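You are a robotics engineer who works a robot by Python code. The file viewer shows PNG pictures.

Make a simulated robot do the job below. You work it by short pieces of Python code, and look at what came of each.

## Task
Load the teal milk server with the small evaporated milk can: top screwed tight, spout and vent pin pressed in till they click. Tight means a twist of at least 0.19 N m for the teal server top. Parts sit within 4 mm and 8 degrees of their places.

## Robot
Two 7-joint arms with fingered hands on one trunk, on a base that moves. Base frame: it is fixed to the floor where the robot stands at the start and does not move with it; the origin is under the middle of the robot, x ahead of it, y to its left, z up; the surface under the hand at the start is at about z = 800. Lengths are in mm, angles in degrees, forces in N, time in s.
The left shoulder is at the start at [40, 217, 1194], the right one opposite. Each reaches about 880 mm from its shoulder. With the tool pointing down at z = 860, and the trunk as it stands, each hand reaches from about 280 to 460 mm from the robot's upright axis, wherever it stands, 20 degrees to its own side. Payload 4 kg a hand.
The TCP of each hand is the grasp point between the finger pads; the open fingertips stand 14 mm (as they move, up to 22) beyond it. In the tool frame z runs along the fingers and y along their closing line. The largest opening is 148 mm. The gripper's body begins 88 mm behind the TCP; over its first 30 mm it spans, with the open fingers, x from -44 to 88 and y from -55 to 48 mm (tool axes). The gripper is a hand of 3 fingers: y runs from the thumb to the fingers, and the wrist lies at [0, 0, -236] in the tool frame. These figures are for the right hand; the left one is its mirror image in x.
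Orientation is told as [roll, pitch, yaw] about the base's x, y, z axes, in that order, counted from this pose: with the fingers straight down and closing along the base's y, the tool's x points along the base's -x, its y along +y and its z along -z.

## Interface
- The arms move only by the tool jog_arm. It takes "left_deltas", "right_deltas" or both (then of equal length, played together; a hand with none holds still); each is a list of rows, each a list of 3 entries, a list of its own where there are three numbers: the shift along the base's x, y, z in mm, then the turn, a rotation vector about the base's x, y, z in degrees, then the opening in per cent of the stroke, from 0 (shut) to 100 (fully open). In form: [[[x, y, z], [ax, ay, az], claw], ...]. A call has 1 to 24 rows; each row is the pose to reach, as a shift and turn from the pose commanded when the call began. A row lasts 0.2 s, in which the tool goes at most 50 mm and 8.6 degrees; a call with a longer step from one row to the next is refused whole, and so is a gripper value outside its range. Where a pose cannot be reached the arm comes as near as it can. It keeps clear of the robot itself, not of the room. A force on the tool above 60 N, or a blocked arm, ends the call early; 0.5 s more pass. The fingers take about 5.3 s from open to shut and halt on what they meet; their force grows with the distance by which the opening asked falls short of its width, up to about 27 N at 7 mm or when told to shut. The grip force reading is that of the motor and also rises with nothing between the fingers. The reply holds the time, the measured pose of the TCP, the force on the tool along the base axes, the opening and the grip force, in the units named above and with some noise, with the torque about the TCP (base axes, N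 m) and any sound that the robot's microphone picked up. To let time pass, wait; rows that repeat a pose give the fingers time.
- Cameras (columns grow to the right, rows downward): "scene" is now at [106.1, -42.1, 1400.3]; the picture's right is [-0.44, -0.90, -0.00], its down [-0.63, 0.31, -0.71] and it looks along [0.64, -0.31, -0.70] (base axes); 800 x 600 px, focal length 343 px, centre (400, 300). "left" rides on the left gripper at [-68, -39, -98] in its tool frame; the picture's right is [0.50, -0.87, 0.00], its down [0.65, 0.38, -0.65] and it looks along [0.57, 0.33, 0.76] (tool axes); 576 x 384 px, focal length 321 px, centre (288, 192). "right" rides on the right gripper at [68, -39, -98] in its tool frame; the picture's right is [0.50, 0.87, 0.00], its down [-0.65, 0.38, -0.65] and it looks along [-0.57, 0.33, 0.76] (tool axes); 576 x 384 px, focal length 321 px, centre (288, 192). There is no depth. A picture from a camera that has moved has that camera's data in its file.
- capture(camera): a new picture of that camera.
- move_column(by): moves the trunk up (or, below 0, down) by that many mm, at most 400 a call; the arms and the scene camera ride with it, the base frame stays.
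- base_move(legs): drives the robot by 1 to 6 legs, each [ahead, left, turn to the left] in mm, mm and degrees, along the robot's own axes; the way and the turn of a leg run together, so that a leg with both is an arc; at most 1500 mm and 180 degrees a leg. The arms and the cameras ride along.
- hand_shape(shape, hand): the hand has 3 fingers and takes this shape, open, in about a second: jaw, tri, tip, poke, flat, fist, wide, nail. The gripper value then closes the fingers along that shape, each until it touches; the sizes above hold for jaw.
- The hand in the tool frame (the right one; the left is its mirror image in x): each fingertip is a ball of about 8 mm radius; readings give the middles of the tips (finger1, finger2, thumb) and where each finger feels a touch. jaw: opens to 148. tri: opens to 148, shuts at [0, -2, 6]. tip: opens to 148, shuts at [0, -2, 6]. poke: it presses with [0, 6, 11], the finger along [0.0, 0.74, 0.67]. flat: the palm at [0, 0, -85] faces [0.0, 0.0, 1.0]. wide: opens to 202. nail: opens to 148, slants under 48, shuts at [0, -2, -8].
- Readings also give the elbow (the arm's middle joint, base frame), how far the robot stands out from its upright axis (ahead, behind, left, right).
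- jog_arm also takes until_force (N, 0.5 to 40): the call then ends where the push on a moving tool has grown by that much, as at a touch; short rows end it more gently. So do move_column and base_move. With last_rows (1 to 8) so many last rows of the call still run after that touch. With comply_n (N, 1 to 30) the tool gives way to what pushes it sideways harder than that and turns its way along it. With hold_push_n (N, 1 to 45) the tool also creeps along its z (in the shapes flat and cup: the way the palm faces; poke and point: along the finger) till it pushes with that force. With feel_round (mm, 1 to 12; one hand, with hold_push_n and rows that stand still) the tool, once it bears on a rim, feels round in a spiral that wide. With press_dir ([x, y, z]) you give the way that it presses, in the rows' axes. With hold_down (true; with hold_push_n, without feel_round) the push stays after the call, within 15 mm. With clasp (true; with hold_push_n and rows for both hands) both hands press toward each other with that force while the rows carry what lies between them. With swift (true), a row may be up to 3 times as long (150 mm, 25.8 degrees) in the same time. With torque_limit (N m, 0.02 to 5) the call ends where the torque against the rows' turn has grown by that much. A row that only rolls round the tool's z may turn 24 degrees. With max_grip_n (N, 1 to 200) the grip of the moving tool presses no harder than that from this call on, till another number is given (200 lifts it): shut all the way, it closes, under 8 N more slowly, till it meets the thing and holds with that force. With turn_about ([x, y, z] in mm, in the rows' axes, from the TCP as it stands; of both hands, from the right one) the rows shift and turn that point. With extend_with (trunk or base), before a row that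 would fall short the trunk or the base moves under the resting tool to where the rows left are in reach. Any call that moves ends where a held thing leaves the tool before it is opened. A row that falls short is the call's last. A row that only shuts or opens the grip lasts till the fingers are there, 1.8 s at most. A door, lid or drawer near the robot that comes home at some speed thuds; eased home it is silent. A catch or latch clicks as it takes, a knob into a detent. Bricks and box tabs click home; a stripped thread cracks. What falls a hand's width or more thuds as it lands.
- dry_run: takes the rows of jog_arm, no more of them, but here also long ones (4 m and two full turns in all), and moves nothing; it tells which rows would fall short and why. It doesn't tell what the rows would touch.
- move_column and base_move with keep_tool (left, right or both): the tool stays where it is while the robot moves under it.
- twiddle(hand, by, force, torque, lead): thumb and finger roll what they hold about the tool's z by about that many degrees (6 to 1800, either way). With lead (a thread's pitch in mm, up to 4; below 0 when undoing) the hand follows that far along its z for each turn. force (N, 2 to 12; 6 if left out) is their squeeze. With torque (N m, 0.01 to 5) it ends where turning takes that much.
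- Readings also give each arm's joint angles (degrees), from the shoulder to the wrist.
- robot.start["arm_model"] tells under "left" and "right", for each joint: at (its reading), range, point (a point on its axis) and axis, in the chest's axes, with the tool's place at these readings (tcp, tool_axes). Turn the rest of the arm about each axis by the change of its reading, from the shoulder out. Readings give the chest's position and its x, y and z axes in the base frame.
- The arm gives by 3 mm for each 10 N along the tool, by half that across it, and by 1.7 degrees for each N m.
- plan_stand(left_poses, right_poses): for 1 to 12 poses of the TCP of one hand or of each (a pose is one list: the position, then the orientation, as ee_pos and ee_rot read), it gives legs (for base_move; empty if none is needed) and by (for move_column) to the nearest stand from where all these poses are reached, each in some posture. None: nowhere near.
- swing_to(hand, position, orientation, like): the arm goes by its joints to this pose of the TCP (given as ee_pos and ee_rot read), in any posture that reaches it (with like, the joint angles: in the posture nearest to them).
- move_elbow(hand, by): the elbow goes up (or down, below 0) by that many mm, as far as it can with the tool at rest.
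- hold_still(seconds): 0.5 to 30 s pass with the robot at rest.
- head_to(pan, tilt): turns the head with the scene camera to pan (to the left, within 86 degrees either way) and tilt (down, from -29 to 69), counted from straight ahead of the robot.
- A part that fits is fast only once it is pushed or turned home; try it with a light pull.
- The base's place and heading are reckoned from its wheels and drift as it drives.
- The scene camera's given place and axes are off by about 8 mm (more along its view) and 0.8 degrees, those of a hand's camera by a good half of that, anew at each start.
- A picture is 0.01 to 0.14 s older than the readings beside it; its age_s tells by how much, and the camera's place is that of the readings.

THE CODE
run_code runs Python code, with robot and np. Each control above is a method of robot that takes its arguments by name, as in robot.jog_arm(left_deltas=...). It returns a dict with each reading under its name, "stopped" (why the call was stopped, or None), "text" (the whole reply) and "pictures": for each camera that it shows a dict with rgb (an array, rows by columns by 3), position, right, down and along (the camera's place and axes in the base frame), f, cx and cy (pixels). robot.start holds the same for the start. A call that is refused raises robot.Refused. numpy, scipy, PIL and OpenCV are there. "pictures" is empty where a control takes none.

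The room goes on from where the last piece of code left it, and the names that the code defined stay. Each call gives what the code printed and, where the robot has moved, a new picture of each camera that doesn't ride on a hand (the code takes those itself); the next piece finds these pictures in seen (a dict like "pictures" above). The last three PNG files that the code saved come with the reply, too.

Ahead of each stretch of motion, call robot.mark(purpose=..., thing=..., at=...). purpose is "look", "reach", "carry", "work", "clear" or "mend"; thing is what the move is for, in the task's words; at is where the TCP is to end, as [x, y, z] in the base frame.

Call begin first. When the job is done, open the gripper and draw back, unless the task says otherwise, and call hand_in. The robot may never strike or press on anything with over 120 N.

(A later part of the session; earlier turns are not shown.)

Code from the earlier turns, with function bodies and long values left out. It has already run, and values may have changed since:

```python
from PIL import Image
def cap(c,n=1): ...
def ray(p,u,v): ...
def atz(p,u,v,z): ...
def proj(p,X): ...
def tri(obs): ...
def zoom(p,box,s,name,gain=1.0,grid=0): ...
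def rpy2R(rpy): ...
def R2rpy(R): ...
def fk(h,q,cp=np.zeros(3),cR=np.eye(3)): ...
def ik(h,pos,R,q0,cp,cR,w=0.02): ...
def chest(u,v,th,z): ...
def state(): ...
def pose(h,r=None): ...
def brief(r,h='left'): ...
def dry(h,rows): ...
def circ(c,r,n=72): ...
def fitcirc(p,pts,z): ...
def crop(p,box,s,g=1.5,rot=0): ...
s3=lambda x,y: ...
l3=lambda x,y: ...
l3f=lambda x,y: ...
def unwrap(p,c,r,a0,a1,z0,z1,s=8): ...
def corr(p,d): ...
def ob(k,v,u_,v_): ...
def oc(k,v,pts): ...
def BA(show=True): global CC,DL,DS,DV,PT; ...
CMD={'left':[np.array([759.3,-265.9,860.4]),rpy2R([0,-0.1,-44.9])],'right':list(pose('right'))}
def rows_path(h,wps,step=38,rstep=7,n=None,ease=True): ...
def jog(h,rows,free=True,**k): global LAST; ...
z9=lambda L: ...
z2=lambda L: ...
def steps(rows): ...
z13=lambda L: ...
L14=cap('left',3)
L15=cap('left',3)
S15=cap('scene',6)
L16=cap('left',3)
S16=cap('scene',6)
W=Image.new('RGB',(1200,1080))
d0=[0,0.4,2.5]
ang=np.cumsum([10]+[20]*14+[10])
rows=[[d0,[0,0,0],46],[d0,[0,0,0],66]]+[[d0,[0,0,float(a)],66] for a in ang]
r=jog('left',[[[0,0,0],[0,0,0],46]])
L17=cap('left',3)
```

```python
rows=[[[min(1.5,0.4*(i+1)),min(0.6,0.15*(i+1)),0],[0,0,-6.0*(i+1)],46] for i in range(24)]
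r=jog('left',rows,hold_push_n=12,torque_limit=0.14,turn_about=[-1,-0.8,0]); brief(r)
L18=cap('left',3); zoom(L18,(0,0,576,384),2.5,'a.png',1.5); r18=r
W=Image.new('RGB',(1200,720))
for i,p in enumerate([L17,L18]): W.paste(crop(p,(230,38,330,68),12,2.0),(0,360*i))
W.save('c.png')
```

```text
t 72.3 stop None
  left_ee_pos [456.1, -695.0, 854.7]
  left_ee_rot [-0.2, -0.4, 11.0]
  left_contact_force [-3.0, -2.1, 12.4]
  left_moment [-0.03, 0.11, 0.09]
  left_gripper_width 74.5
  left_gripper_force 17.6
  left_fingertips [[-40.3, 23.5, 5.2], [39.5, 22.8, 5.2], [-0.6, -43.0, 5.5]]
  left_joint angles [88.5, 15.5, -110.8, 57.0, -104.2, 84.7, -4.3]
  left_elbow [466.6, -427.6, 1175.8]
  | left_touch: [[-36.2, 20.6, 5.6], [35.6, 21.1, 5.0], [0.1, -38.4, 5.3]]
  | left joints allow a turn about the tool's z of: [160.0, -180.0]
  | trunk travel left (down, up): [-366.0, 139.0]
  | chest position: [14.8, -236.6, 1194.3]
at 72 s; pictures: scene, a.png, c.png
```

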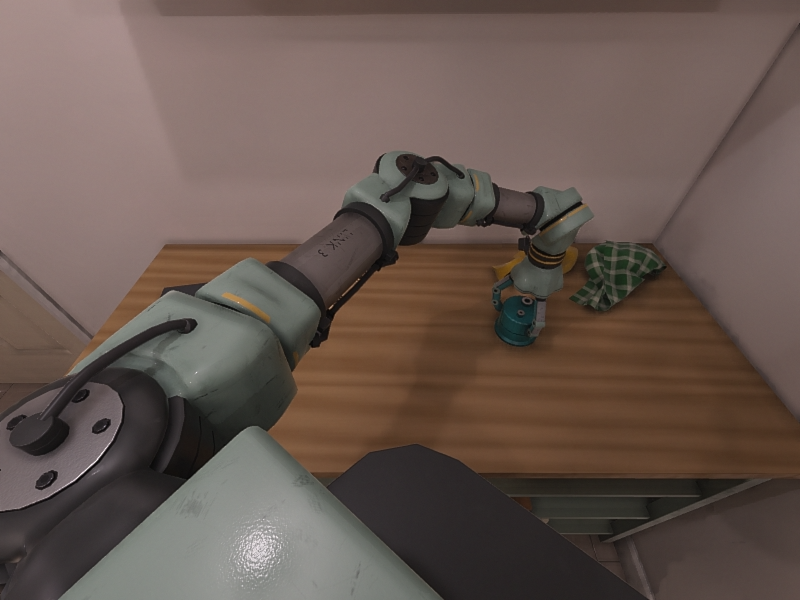

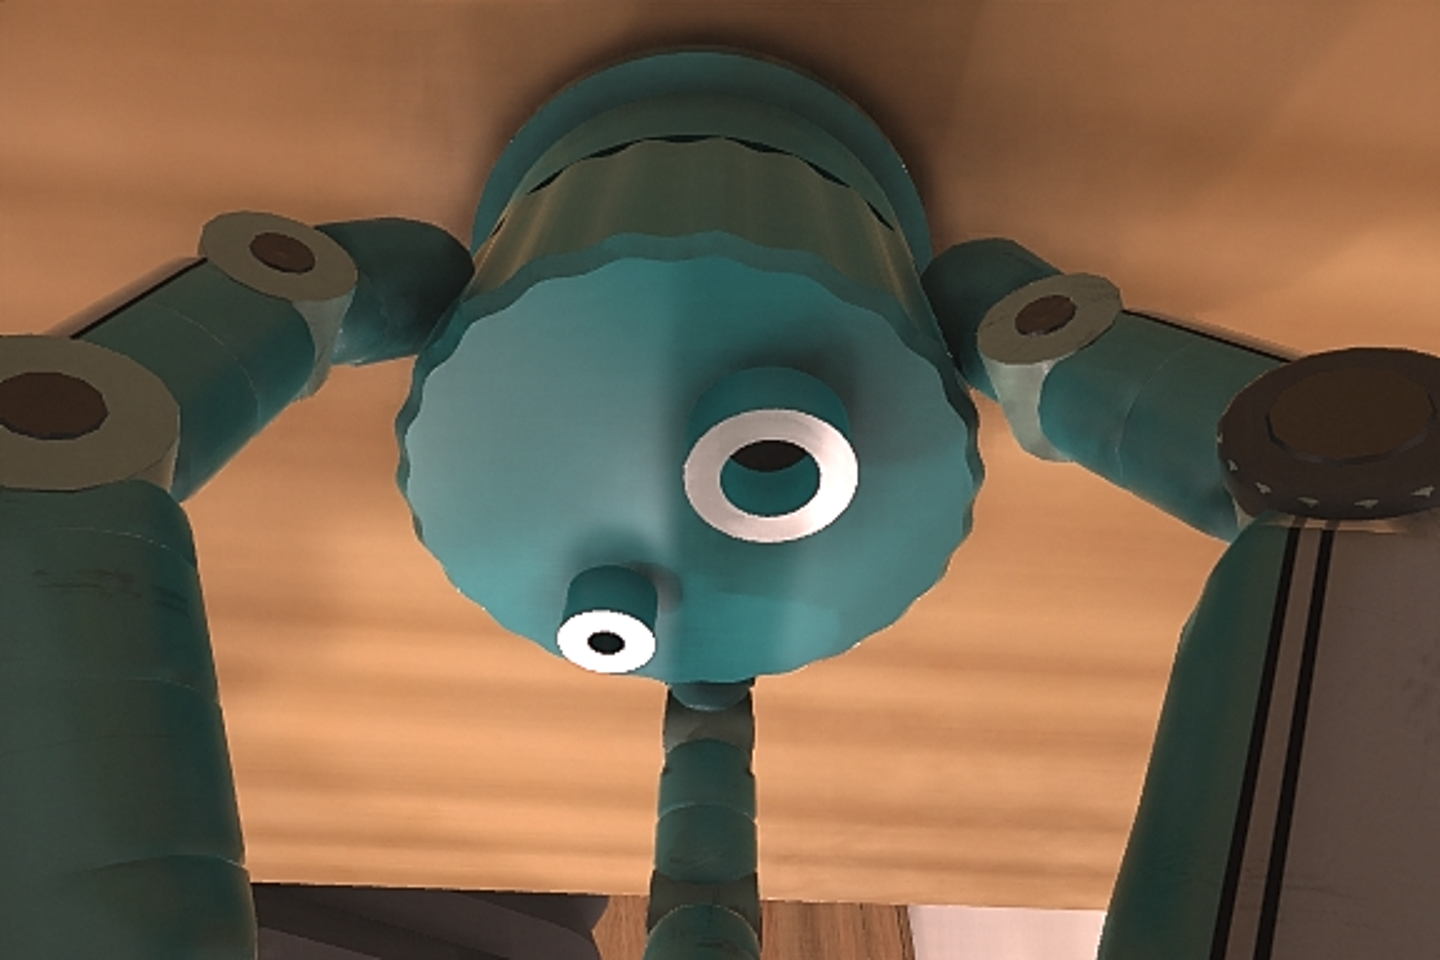

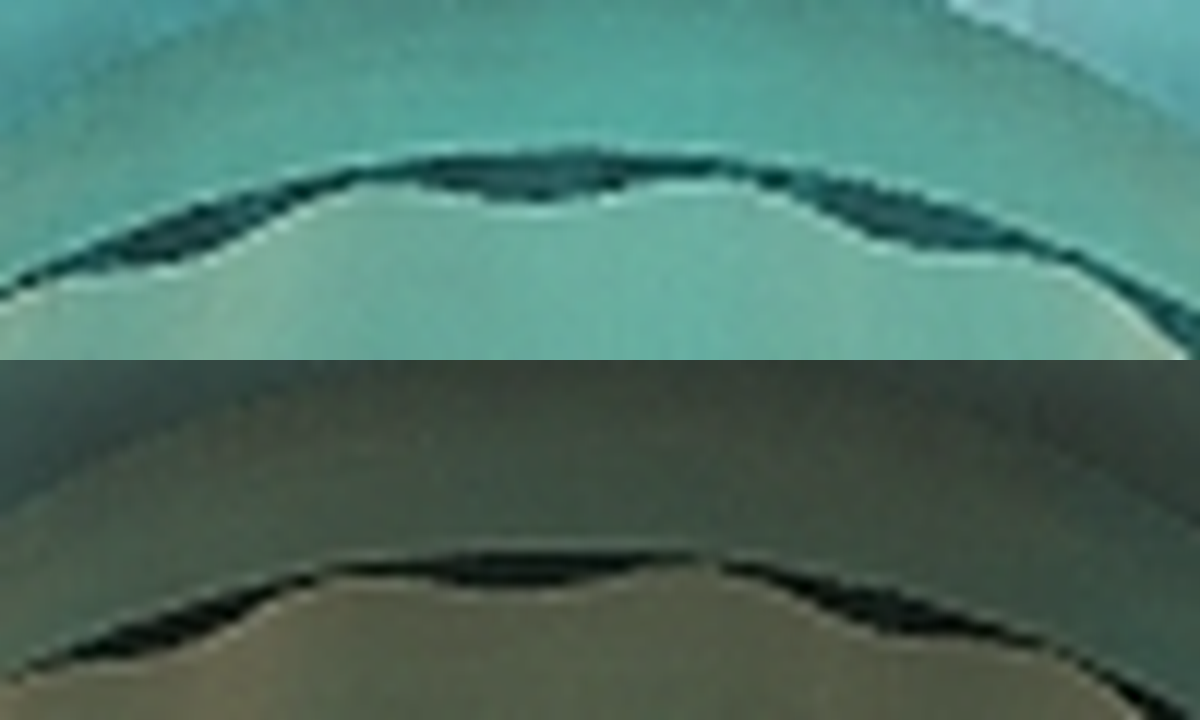

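```python
rows=[[[-min(0.6,0.2*(i+1)),-min(0.5,0.2*(i+1)),0],[0,0,-3.0*(i+1)],46] for i in range(24)]
r=jog('left',rows,hold_push_n=14,torque_limit=0.2,turn_about=[0,1,0]); brief(r)
L19=cap('left',3); zoom(L19,(0,0,576,384),2.5,'a.png',1.5); r19=r
W=Image.new('RGB',(1200,720))
for i,p in enumerate([L18,L19]): W.paste(crop(p,(230,38,330,68),12,2.5),(0,360*i))
W.save('c.png')
```

```text
t 77.6 stop None
  left_ee_pos [454.8, -695.4, 852.4]
  left_ee_rot [0.1, -0.2, -60.5]
  left_contact_force [-3.2, 2.4, 13.6]
  left_moment [0.0, 0.03, 0.04]
  left_gripper_width 74.6
  left_gripper_force 17.8
  left_fingertips [[-40.5, 24.5, 4.7], [39.5, 22.8, 5.2], [-0.6, -43.0, 5.5]]
  left_joint angles [89.7, 15.2, -114.0, 57.5, -100.5, 82.2, -75.1]
  left_elbow [465.3, -425.6, 1180.9]
  | left_touch: [[-36.0, 21.7, 5.3], [35.6, 20.8, 5.5], [0.2, -37.8, 5.5]]
  | left joints allow a turn about the tool's z of: [90.0, -250.0]
  | trunk travel left (down, up): [-366.0, 139.0]
  | chest position: [14.2, -234.4, 1194.0]
at 78 s; pictures: scene, a.png, c.png
```

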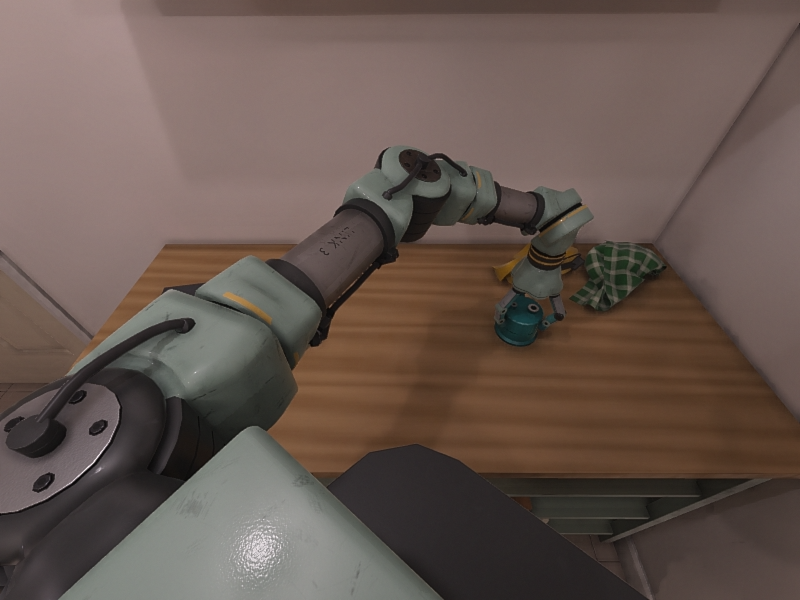

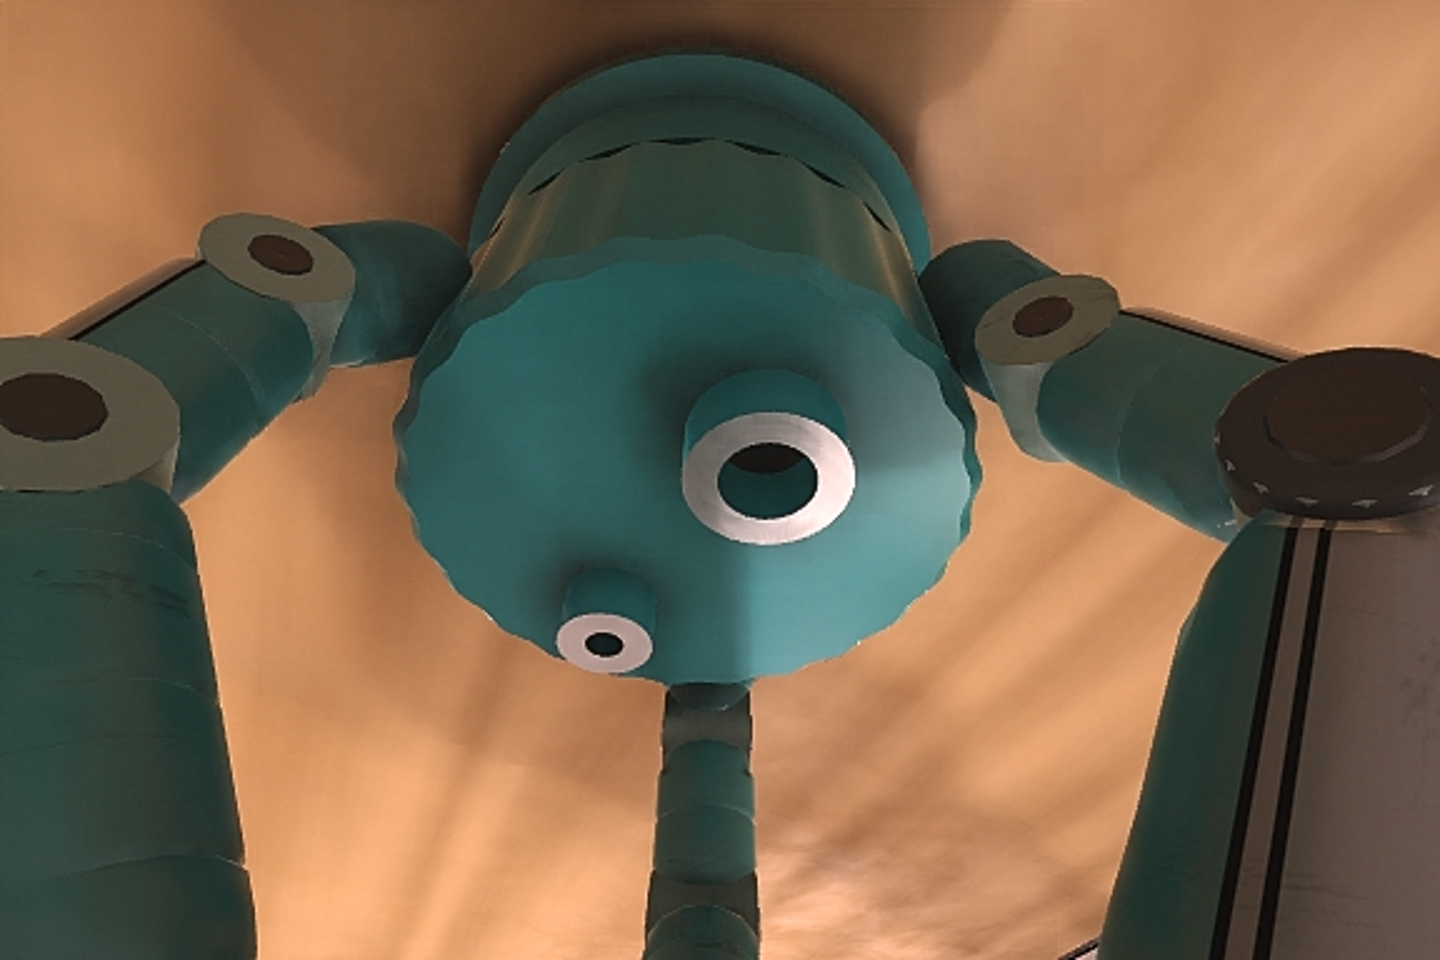

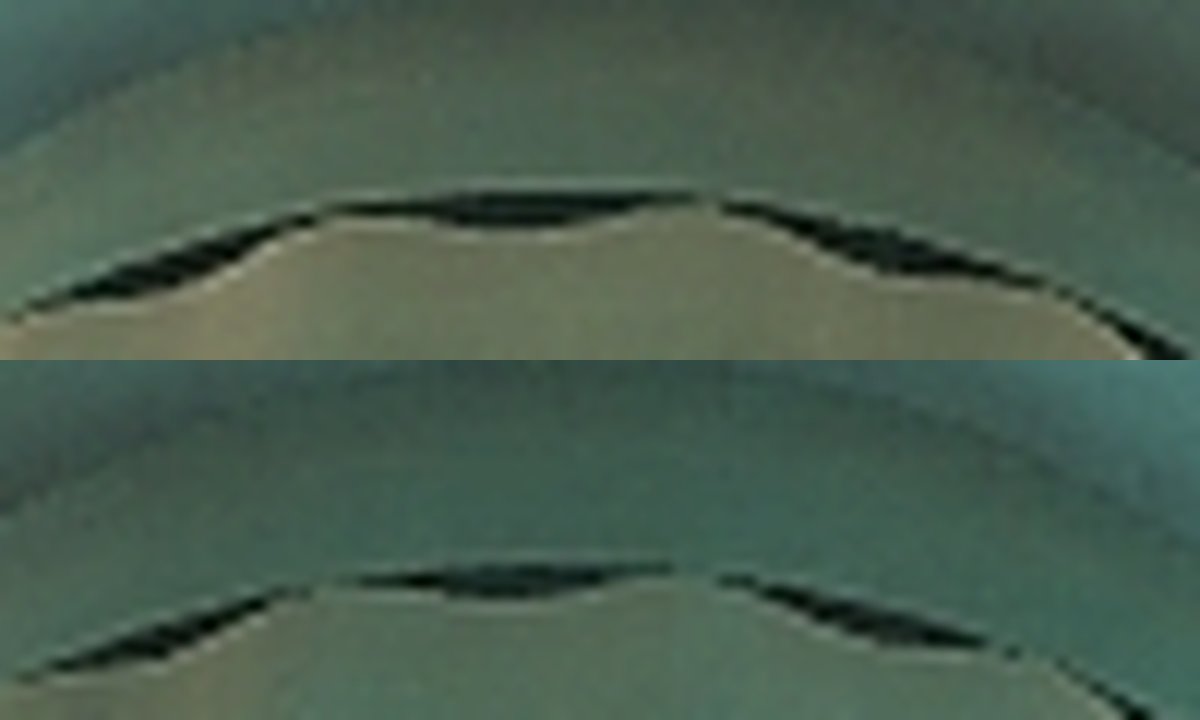

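```python
rows=[[[-min(1.2,0.3*(i+1)),min(0.8,0.2*(i+1)),0],[0,0,-3.7*(i+1)],46] for i in range(24)]
r=jog('left',rows,hold_push_n=14,torque_limit=0.21,turn_about=[0.7,0.7,0]); brief(r)
L20=cap('left',3); zoom(L20,(0,0,576,384),2.5,'a.png',1.5); r20=r
W=Image.new('RGB',(1200,720))
for i,p in enumerate([L19,L20]): W.paste(crop(p,(230,38,330,68),12,2.5),(0,360*i))
W.save('c.png')
```

```text
t 82.9 stop None
  left_ee_pos [455.0, -691.4, 852.9]
  left_ee_rot [0.4, -0.2, -149.4]
  left_contact_force [1.8, 4.3, 13.0]
  left_moment [0.05, 0.02, 0.04]
  left_gripper_width 74.6
  left_gripper_force 17.5
  left_fingertips [[-40.5, 24.5, 4.7], [41.0, 23.5, 4.8], [-0.6, -43.0, 5.5]]
  left_joint angles [91.0, 15.5, -117.0, 59.2, -97.5, 79.4, -162.4]
  left_elbow [466.9, -425.2, 1185.1]
  | left_touch: [[-35.1, 22.2, 5.2], [35.9, 22.3, 5.7], [0.4, -37.9, 5.1]]
  | left joints allow a turn about the tool's z of: [0.0, -340.0]
  | trunk travel left (down, up): [-366.0, 139.0]
  | chest position: [16.7, -233.8, 1194.6]
at 83 s; pictures: scene, a.png, c.png
```

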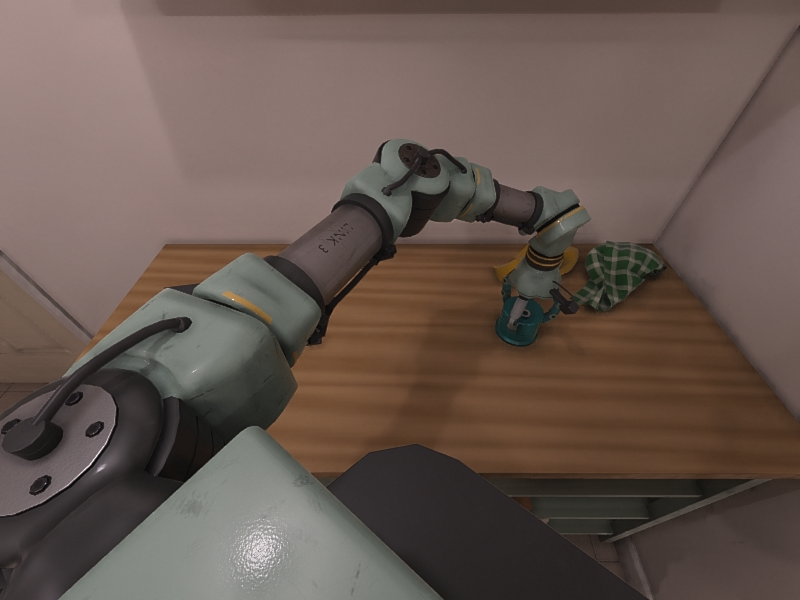

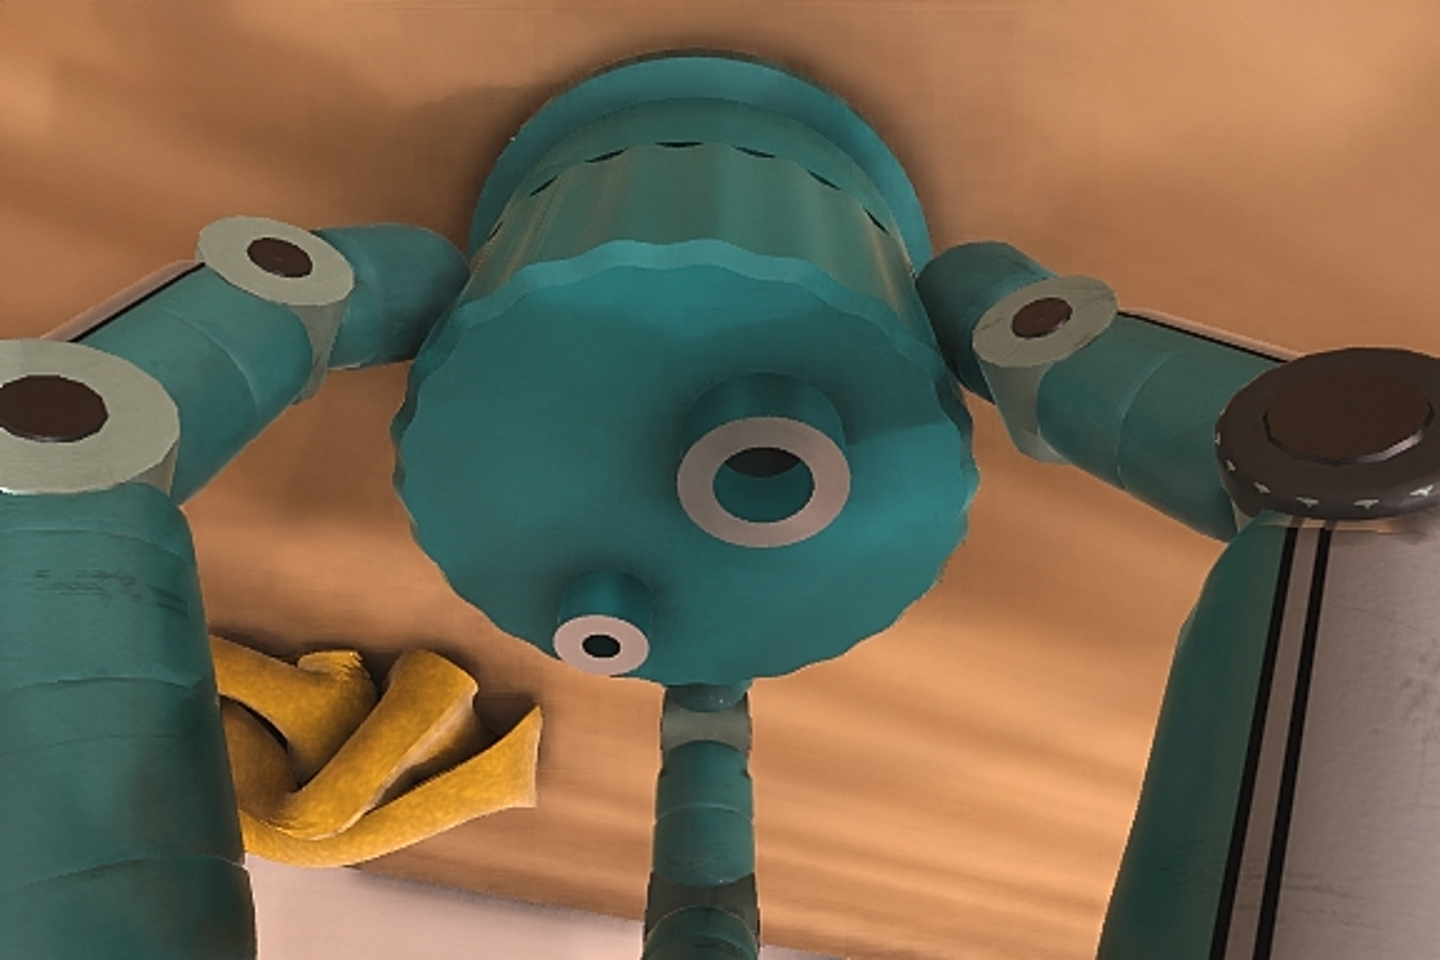

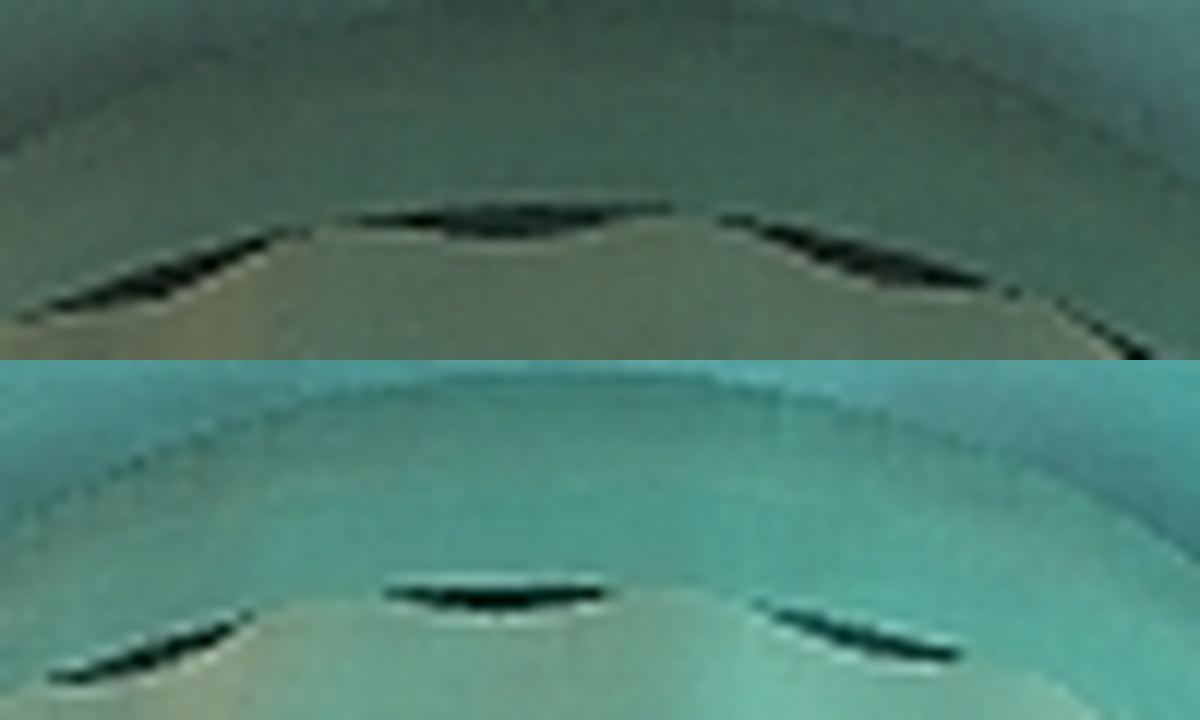

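```python
d0=[-0.3,-0.8,8]
ang=np.cumsum([10]+[20]*11+[10])
rows=[[d0,[0,0,0],46],[d0,[0,0,0],66]]+[[d0,[0,0,float(a)],66] for a in ang]
r=jog('left',rows); brief(r)
e=np.clip(np.array([455.3,-693.6,854])-np.array(r['left_ee_pos']),-3,3).round(2).tolist(); print(e)
r=jog('left',[[e,[0,0,0],62],[e,[0,0,0],46]]); brief(r)
L21=cap('left',3); zoom(L21,(0,0,576,384),2.5,'a.png',1.5); r21=r
```

```text
t 87.3 stop None
  left_ee_pos [453.1, -692.4, 854.7]
  left_ee_rot [0.3, -0.5, 90.2]
  left_contact_force [-0.1, 0.5, 0.0]
  left_moment [0.03, -0.02, -0.01]
  left_gripper_width 97.5
  left_gripper_force 0.0
  left_fingertips [[-48.3, 27.6, 5.5], [49.2, 27.7, 6.5], [0.1, -56.3, 6.5]]
  left_joint angles [87.0, 16.7, -106.7, 58.7, -108.5, 87.5, 74.9]
  left_elbow [470.0, -422.5, 1169.9]
  | left joints allow a turn about the tool's z of: [240.0, -100.0]
  | trunk travel left (down, up): [-366.0, 139.0]
  | chest position: [17.0, -236.7, 1195.3]
[2.2, -1.2, -0.7]
t 88.6 stop None
  left_ee_pos [455.6, -692.9, 853.1]
  left_ee_rot [0.2, -0.4, 90.2]
  left_contact_force [0.4, 0.5, -0.4]
  left_moment [-0.04, 0.0, 0.04]
  left_gripper_width 75.2
  left_gripper_force 17.9
  left_fingertips [[-37.5, 22.1, 5.8], [40.1, 23.5, 5.5], [0.2, -46.0, 6.2]]
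  left_joint angles [86.9, 16.4, -106.8, 57.7, -108.4, 87.6, 74.1]
  left_elbow [468.5, -419.6, 1167.1]
  | left_touch: [[-33.5, 19.0, 5.8], [36.5, 19.8, 5.7], [1.6, -40.4, 5.4]]
  | left joints allow a turn about the tool's z of: [240.0, -100.0]
  | trunk travel left (down, up): [-366.0, 139.0]
  | chest position: [17.0, -236.6, 1195.3]
at 89 s; pictures: scene, a.png
```

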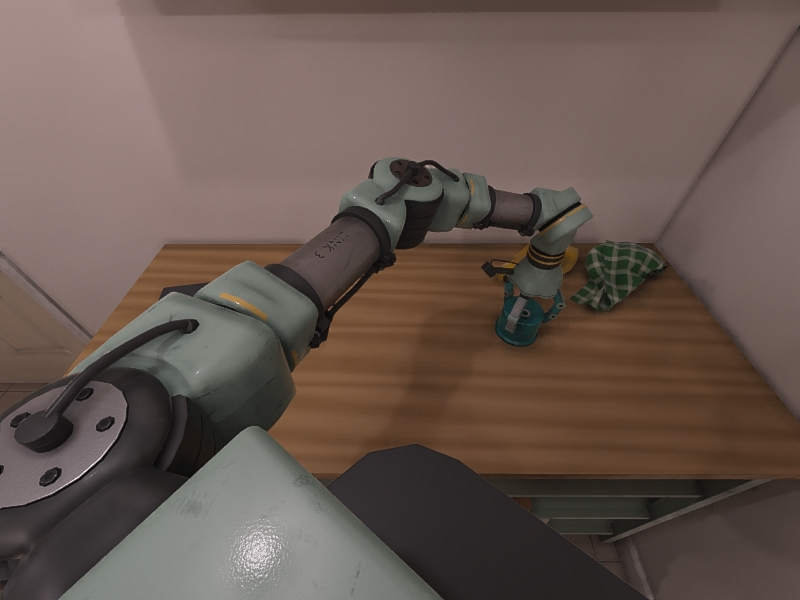

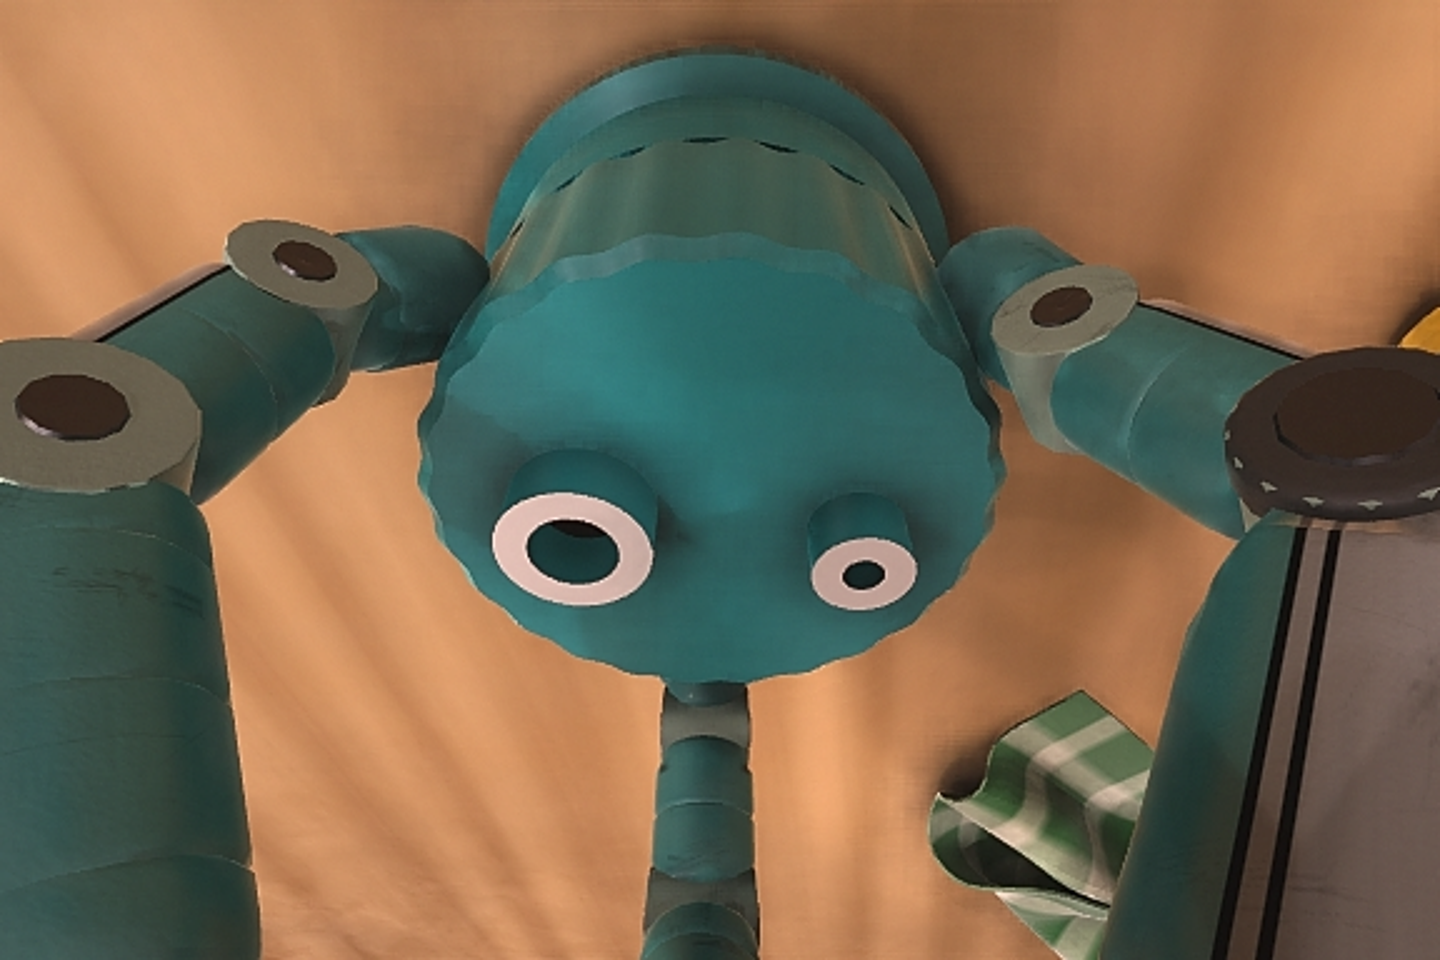

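```python
rows=[[[min(0.6,0.2*(i+1)),0,0],[0,0,-5.0*(i+1)],46] for i in range(24)]
r=jog('left',rows,hold_push_n=14,torque_limit=0.17,turn_about=[0.8,-0.8,0]); brief(r)
L22=cap('left',3); zoom(L22,(0,0,576,384),2.5,'a.png',1.5); r22=r
W=Image.new('RGB',(1200,720))
for i,p in enumerate([L21,L22]): W.paste(crop(p,(230,38,330,68),12,2.5),(0,360*i))
W.save('c.png')
```

```text
t 93.3 stop stopped in row 19 (left hand): the torque grew by the amount asked; the commanded pose is now the measured one
  left_ee_pos [457.6, -696.1, 851.6]
  left_ee_rot [0.0, -0.2, -0.8]
  left_contact_force [-0.5, 1.7, 3.4]
  left_moment [0.05, -0.02, 0.01]
  left_gripper_width 75.2
  left_gripper_force 18.3
  left_fingertips [[-37.8, 20.9, 4.9], [41.0, 24.2, 6.0], [-0.9, -45.5, 5.5]]
  left_joint angles [88.8, 15.3, -112.0, 56.8, -102.9, 83.8, -16.1]
  left_elbow [466.0, -427.3, 1175.4]
  | left_touch: [[-33.5, 18.9, 5.2], [36.0, 21.3, 6.8], [1.0, -40.9, 5.2]]
  | left joints allow a turn about the tool's z of: [150.0, -190.0]
  | trunk travel left (down, up): [-366.0, 140.0]
  | chest position: [16.9, -236.4, 1195.2]
  | stopped in row 19 (left hand): the torque grew by the amount asked; the commanded pose is now the measured one
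at 93 s; pictures: scene, a.png, c.png
```

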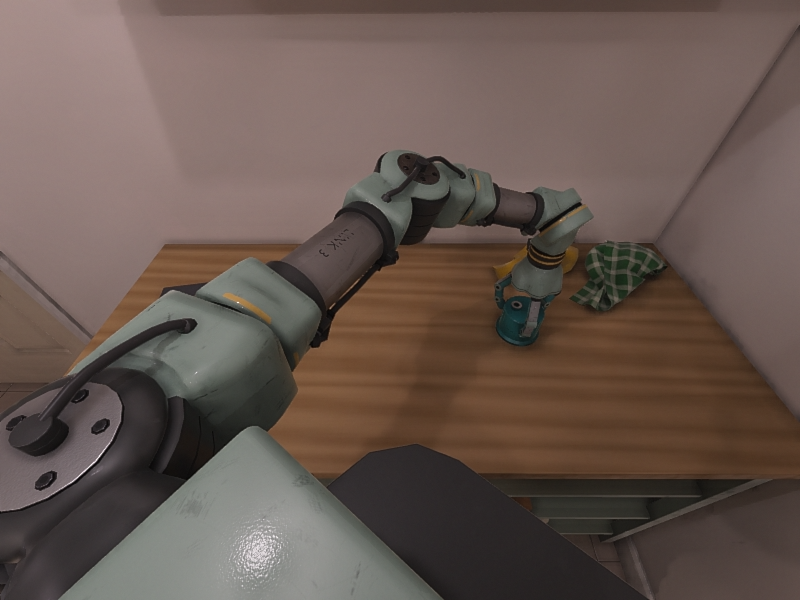

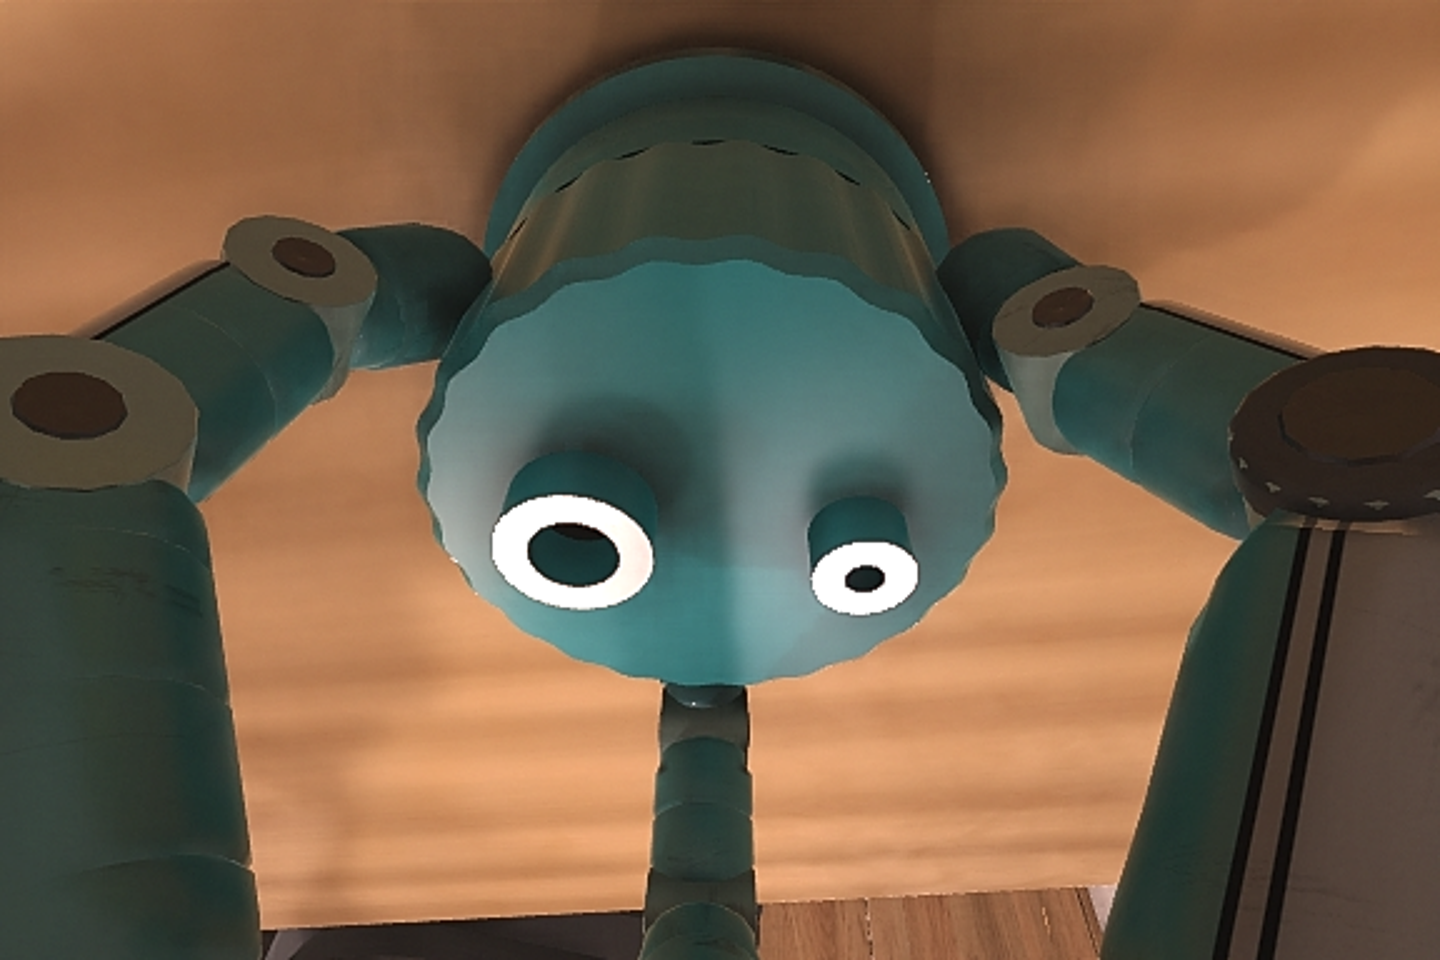

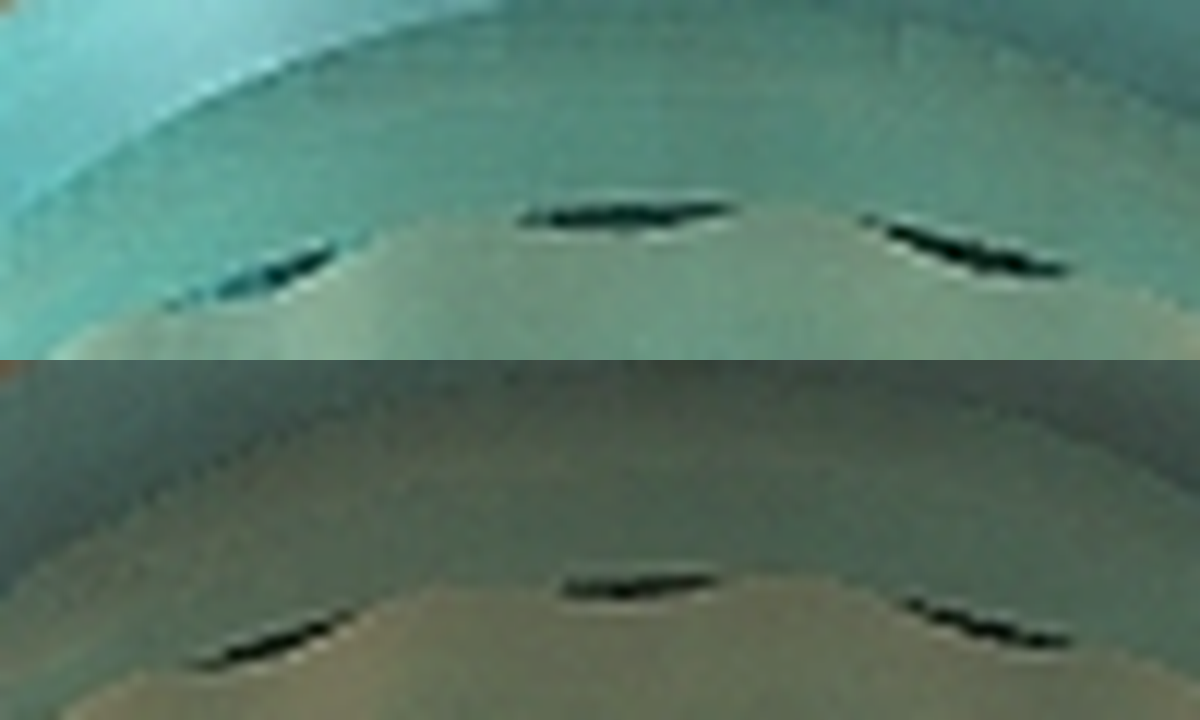

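```python
ang=[0.1,0.2,0.4]+list(0.4+0.5*np.arange(1,9))
rows=[[[0,0.3,0],[0,0,-float(a)],46] for a in ang]
r=jog('left',rows,hold_push_n=16,torque_limit=0.32); brief(r)
```

```text
t 97.0 stop None
  left_ee_pos [457.5, -697.0, 850.7]
  left_ee_rot [-0.4, -0.5, -4.6]
  left_contact_force [-0.5, -0.6, 16.6]
  left_moment [-0.01, 0.11, 0.27]
  left_gripper_width 75.4
  left_gripper_force 17.9
  left_fingertips [[-38.3, 22.2, 4.8], [40.9, 23.3, 6.1], [1.0, -46.0, 5.7]]
  left_joint angles [88.5, 15.2, -112.1, 56.3, -102.8, 83.2, -20.1]
  left_elbow [466.5, -429.1, 1175.1]
  | left_touch: [[-33.9, 19.1, 5.4], [37.2, 19.8, 6.1], [0.8, -42.3, 5.3]]
  | left joints allow a turn about the tool's z of: [150.0, -200.0]
  | trunk travel left (down, up): [-366.0, 140.0]
  | chest position: [14.3, -234.5, 1194.1]
at 97 s; pictures: scene
```

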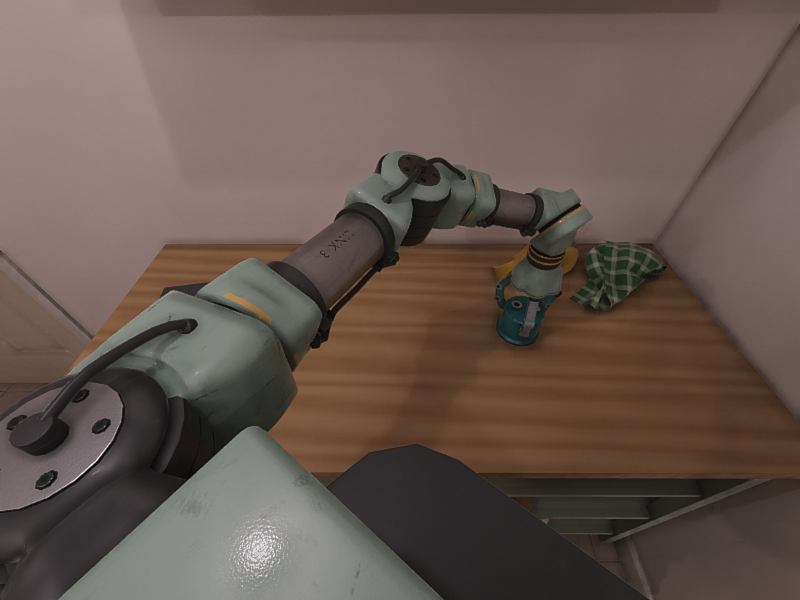

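```python
rows=[[[0,0,0],[0,0,-0.5*(i+1)],46] for i in range(4)]
r=jog('left',rows,hold_push_n=16,torque_limit=0.1); brief(r)
L23=cap('left',3); zoom(L23,(0,0,576,384),2.5,'a.png',1.5); r23=r
```

```text
t 98.4 stop None
  left_ee_pos [457.5, -697.2, 850.6]
  left_ee_rot [-0.5, -0.4, -7.0]
  left_contact_force [-1.2, 0.9, 16.7]
  left_moment [0.11, 0.12, 0.33]
  left_gripper_width 75.4
  left_gripper_force 18.3
  left_fingertips [[-38.3, 22.2, 4.8], [40.2, 23.3, 4.5], [0.2, -45.9, 4.4]]
  left_joint angles [88.5, 15.4, -112.1, 56.6, -102.7, 82.8, -22.1]
  left_elbow [465.4, -427.8, 1175.5]
  | left_touch: [[-34.2, 19.0, 5.0], [36.2, 20.2, 6.3], [0.8, -41.5, 5.6]]
  | left joints allow a turn about the tool's z of: [150.0, -200.0]
  | trunk travel left (down, up): [-366.0, 140.0]
  | chest position: [14.3, -234.4, 1194.1]
at 98 s; pictures: scene, a.png
```

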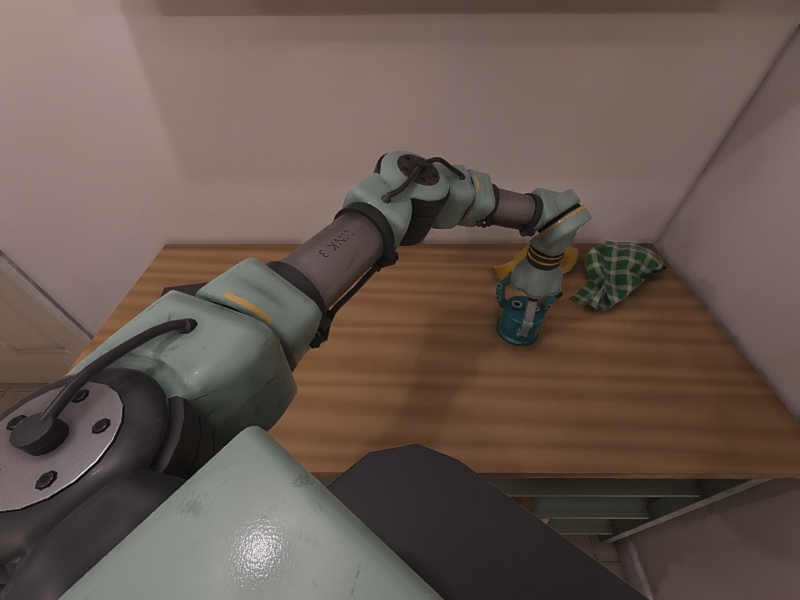

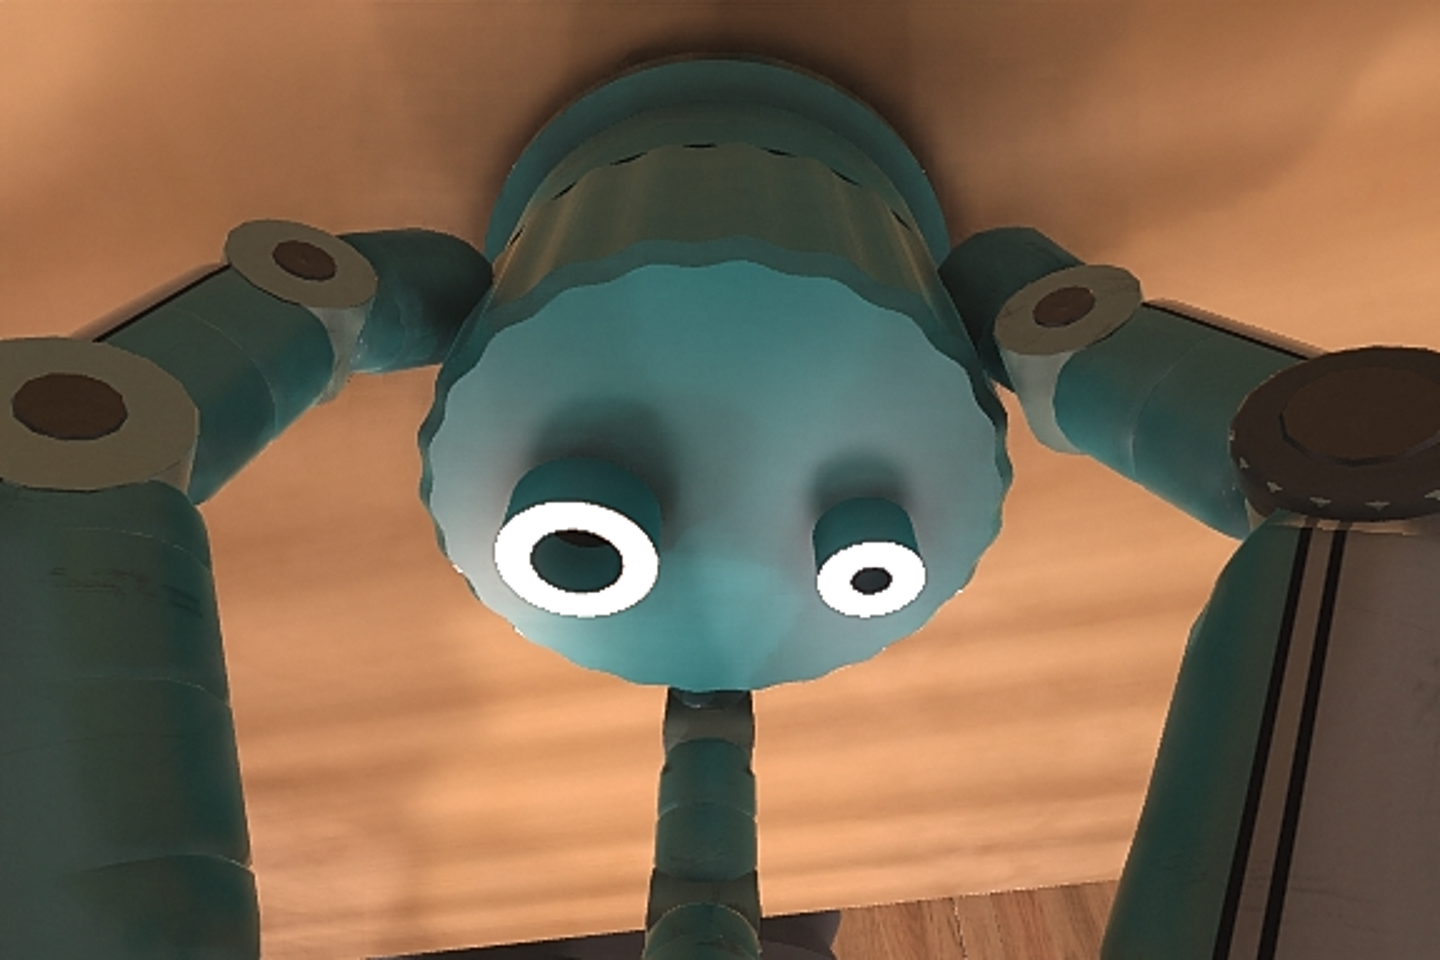

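```python
robot.mark(purpose='clear',thing='teal server top',at=[457,-696,852])
d0=[0,0,9]
r=jog('left',[[d0,[0,0,0.5],46],[d0,[0,0,0.5],66]]); brief(r); CMD['left']=list(pose('left'))
L24=cap('left',4); r24=r; zoom(L24,(0,0,576,384),2.5,'c.png',1.2)
robot.mark(purpose='reach',thing='spout',at=[649,-203,835])
rows=rows_path('left',[([459,-692,905],[0,0,-5],66,2.5),([490,-612,935],[0,0,5],58,2.5),([632,-248,925],[0,0,44],36),([649,-202.7,885],[0,0,49],32,2.5)],step=38)
print(steps(rows)); d=dry('left',rows)
r=jog('left',rows); brief(r)
L25=cap('left',4); zoom(L25,(0,0,576,384),2.5,'a.png',1.3); r25=r
S25=cap('scene',8)
W=Image.new('RGB',(1440,720));W.paste(crop(S25,(225,260,315,350),8,1.6),(0,0));W.paste(crop(S25,(475,275,565,365),8,1.6),(720,0));W.save('b.png')
```

```text
t 99.9 stop None
  left_ee_pos [458.0, -694.9, 851.2]
  left_ee_rot [0.1, -0.1, -7.1]
  left_contact_force [-0.4, -0.9, 0.4]
  left_moment [0.01, 0.0, 0.0]
  left_gripper_width 97.1
  left_gripper_force 0.1
  left_fingertips [[-49.0, 28.3, 4.5], [49.7, 28.0, 6.3], [0.3, -56.9, 6.0]]
  left_joint angles [88.9, 15.5, -112.3, 57.1, -102.5, 83.5, -22.3]
  left_elbow [467.5, -428.8, 1178.4]
  | left joints allow a turn about the tool's z of: [150.0, -200.0]
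  | trunk travel left (down, up): [-366.0, 140.0]
  | chest position: [16.4, -235.9, 1194.1]
(19, np.float64(44.09336684808726), np.float64(3.9600241850516307))
dry: every row is in reach
left fingertips at the last pose, as now bent (base frame): [[660.0, -148.0, 880.0], [596.0, -222.0, 878.0], [693.0, -240.0, 879.0]]
t 105.0 stop None
  left_ee_pos [649.4, -202.5, 884.4]
  left_ee_rot [-0.5, -0.3, 49.2]
  left_contact_force [0.4, 0.3, 1.0]
  left_moment [-0.02, -0.03, 0.01]
  left_gripper_width 46.3
  left_gripper_force 0.2
  left_fingertips [[-26.7, 14.6, 6.5], [26.7, 16.0, 5.9], [-0.4, -32.2, 6.3]]
  left_joint angles [113.6, 97.7, -124.2, 108.0, -126.0, 96.4, 0.8]
  left_elbow [528.1, 46.6, 1169.9]
  | left joints allow a turn about the tool's z of: [170.0, -180.0]
  | trunk travel left (down, up): [-366.0, 140.0]
  | chest position: [17.5, -233.5, 1193.4]
at 105 s; pictures: scene, c.png, a.png, b.png
```

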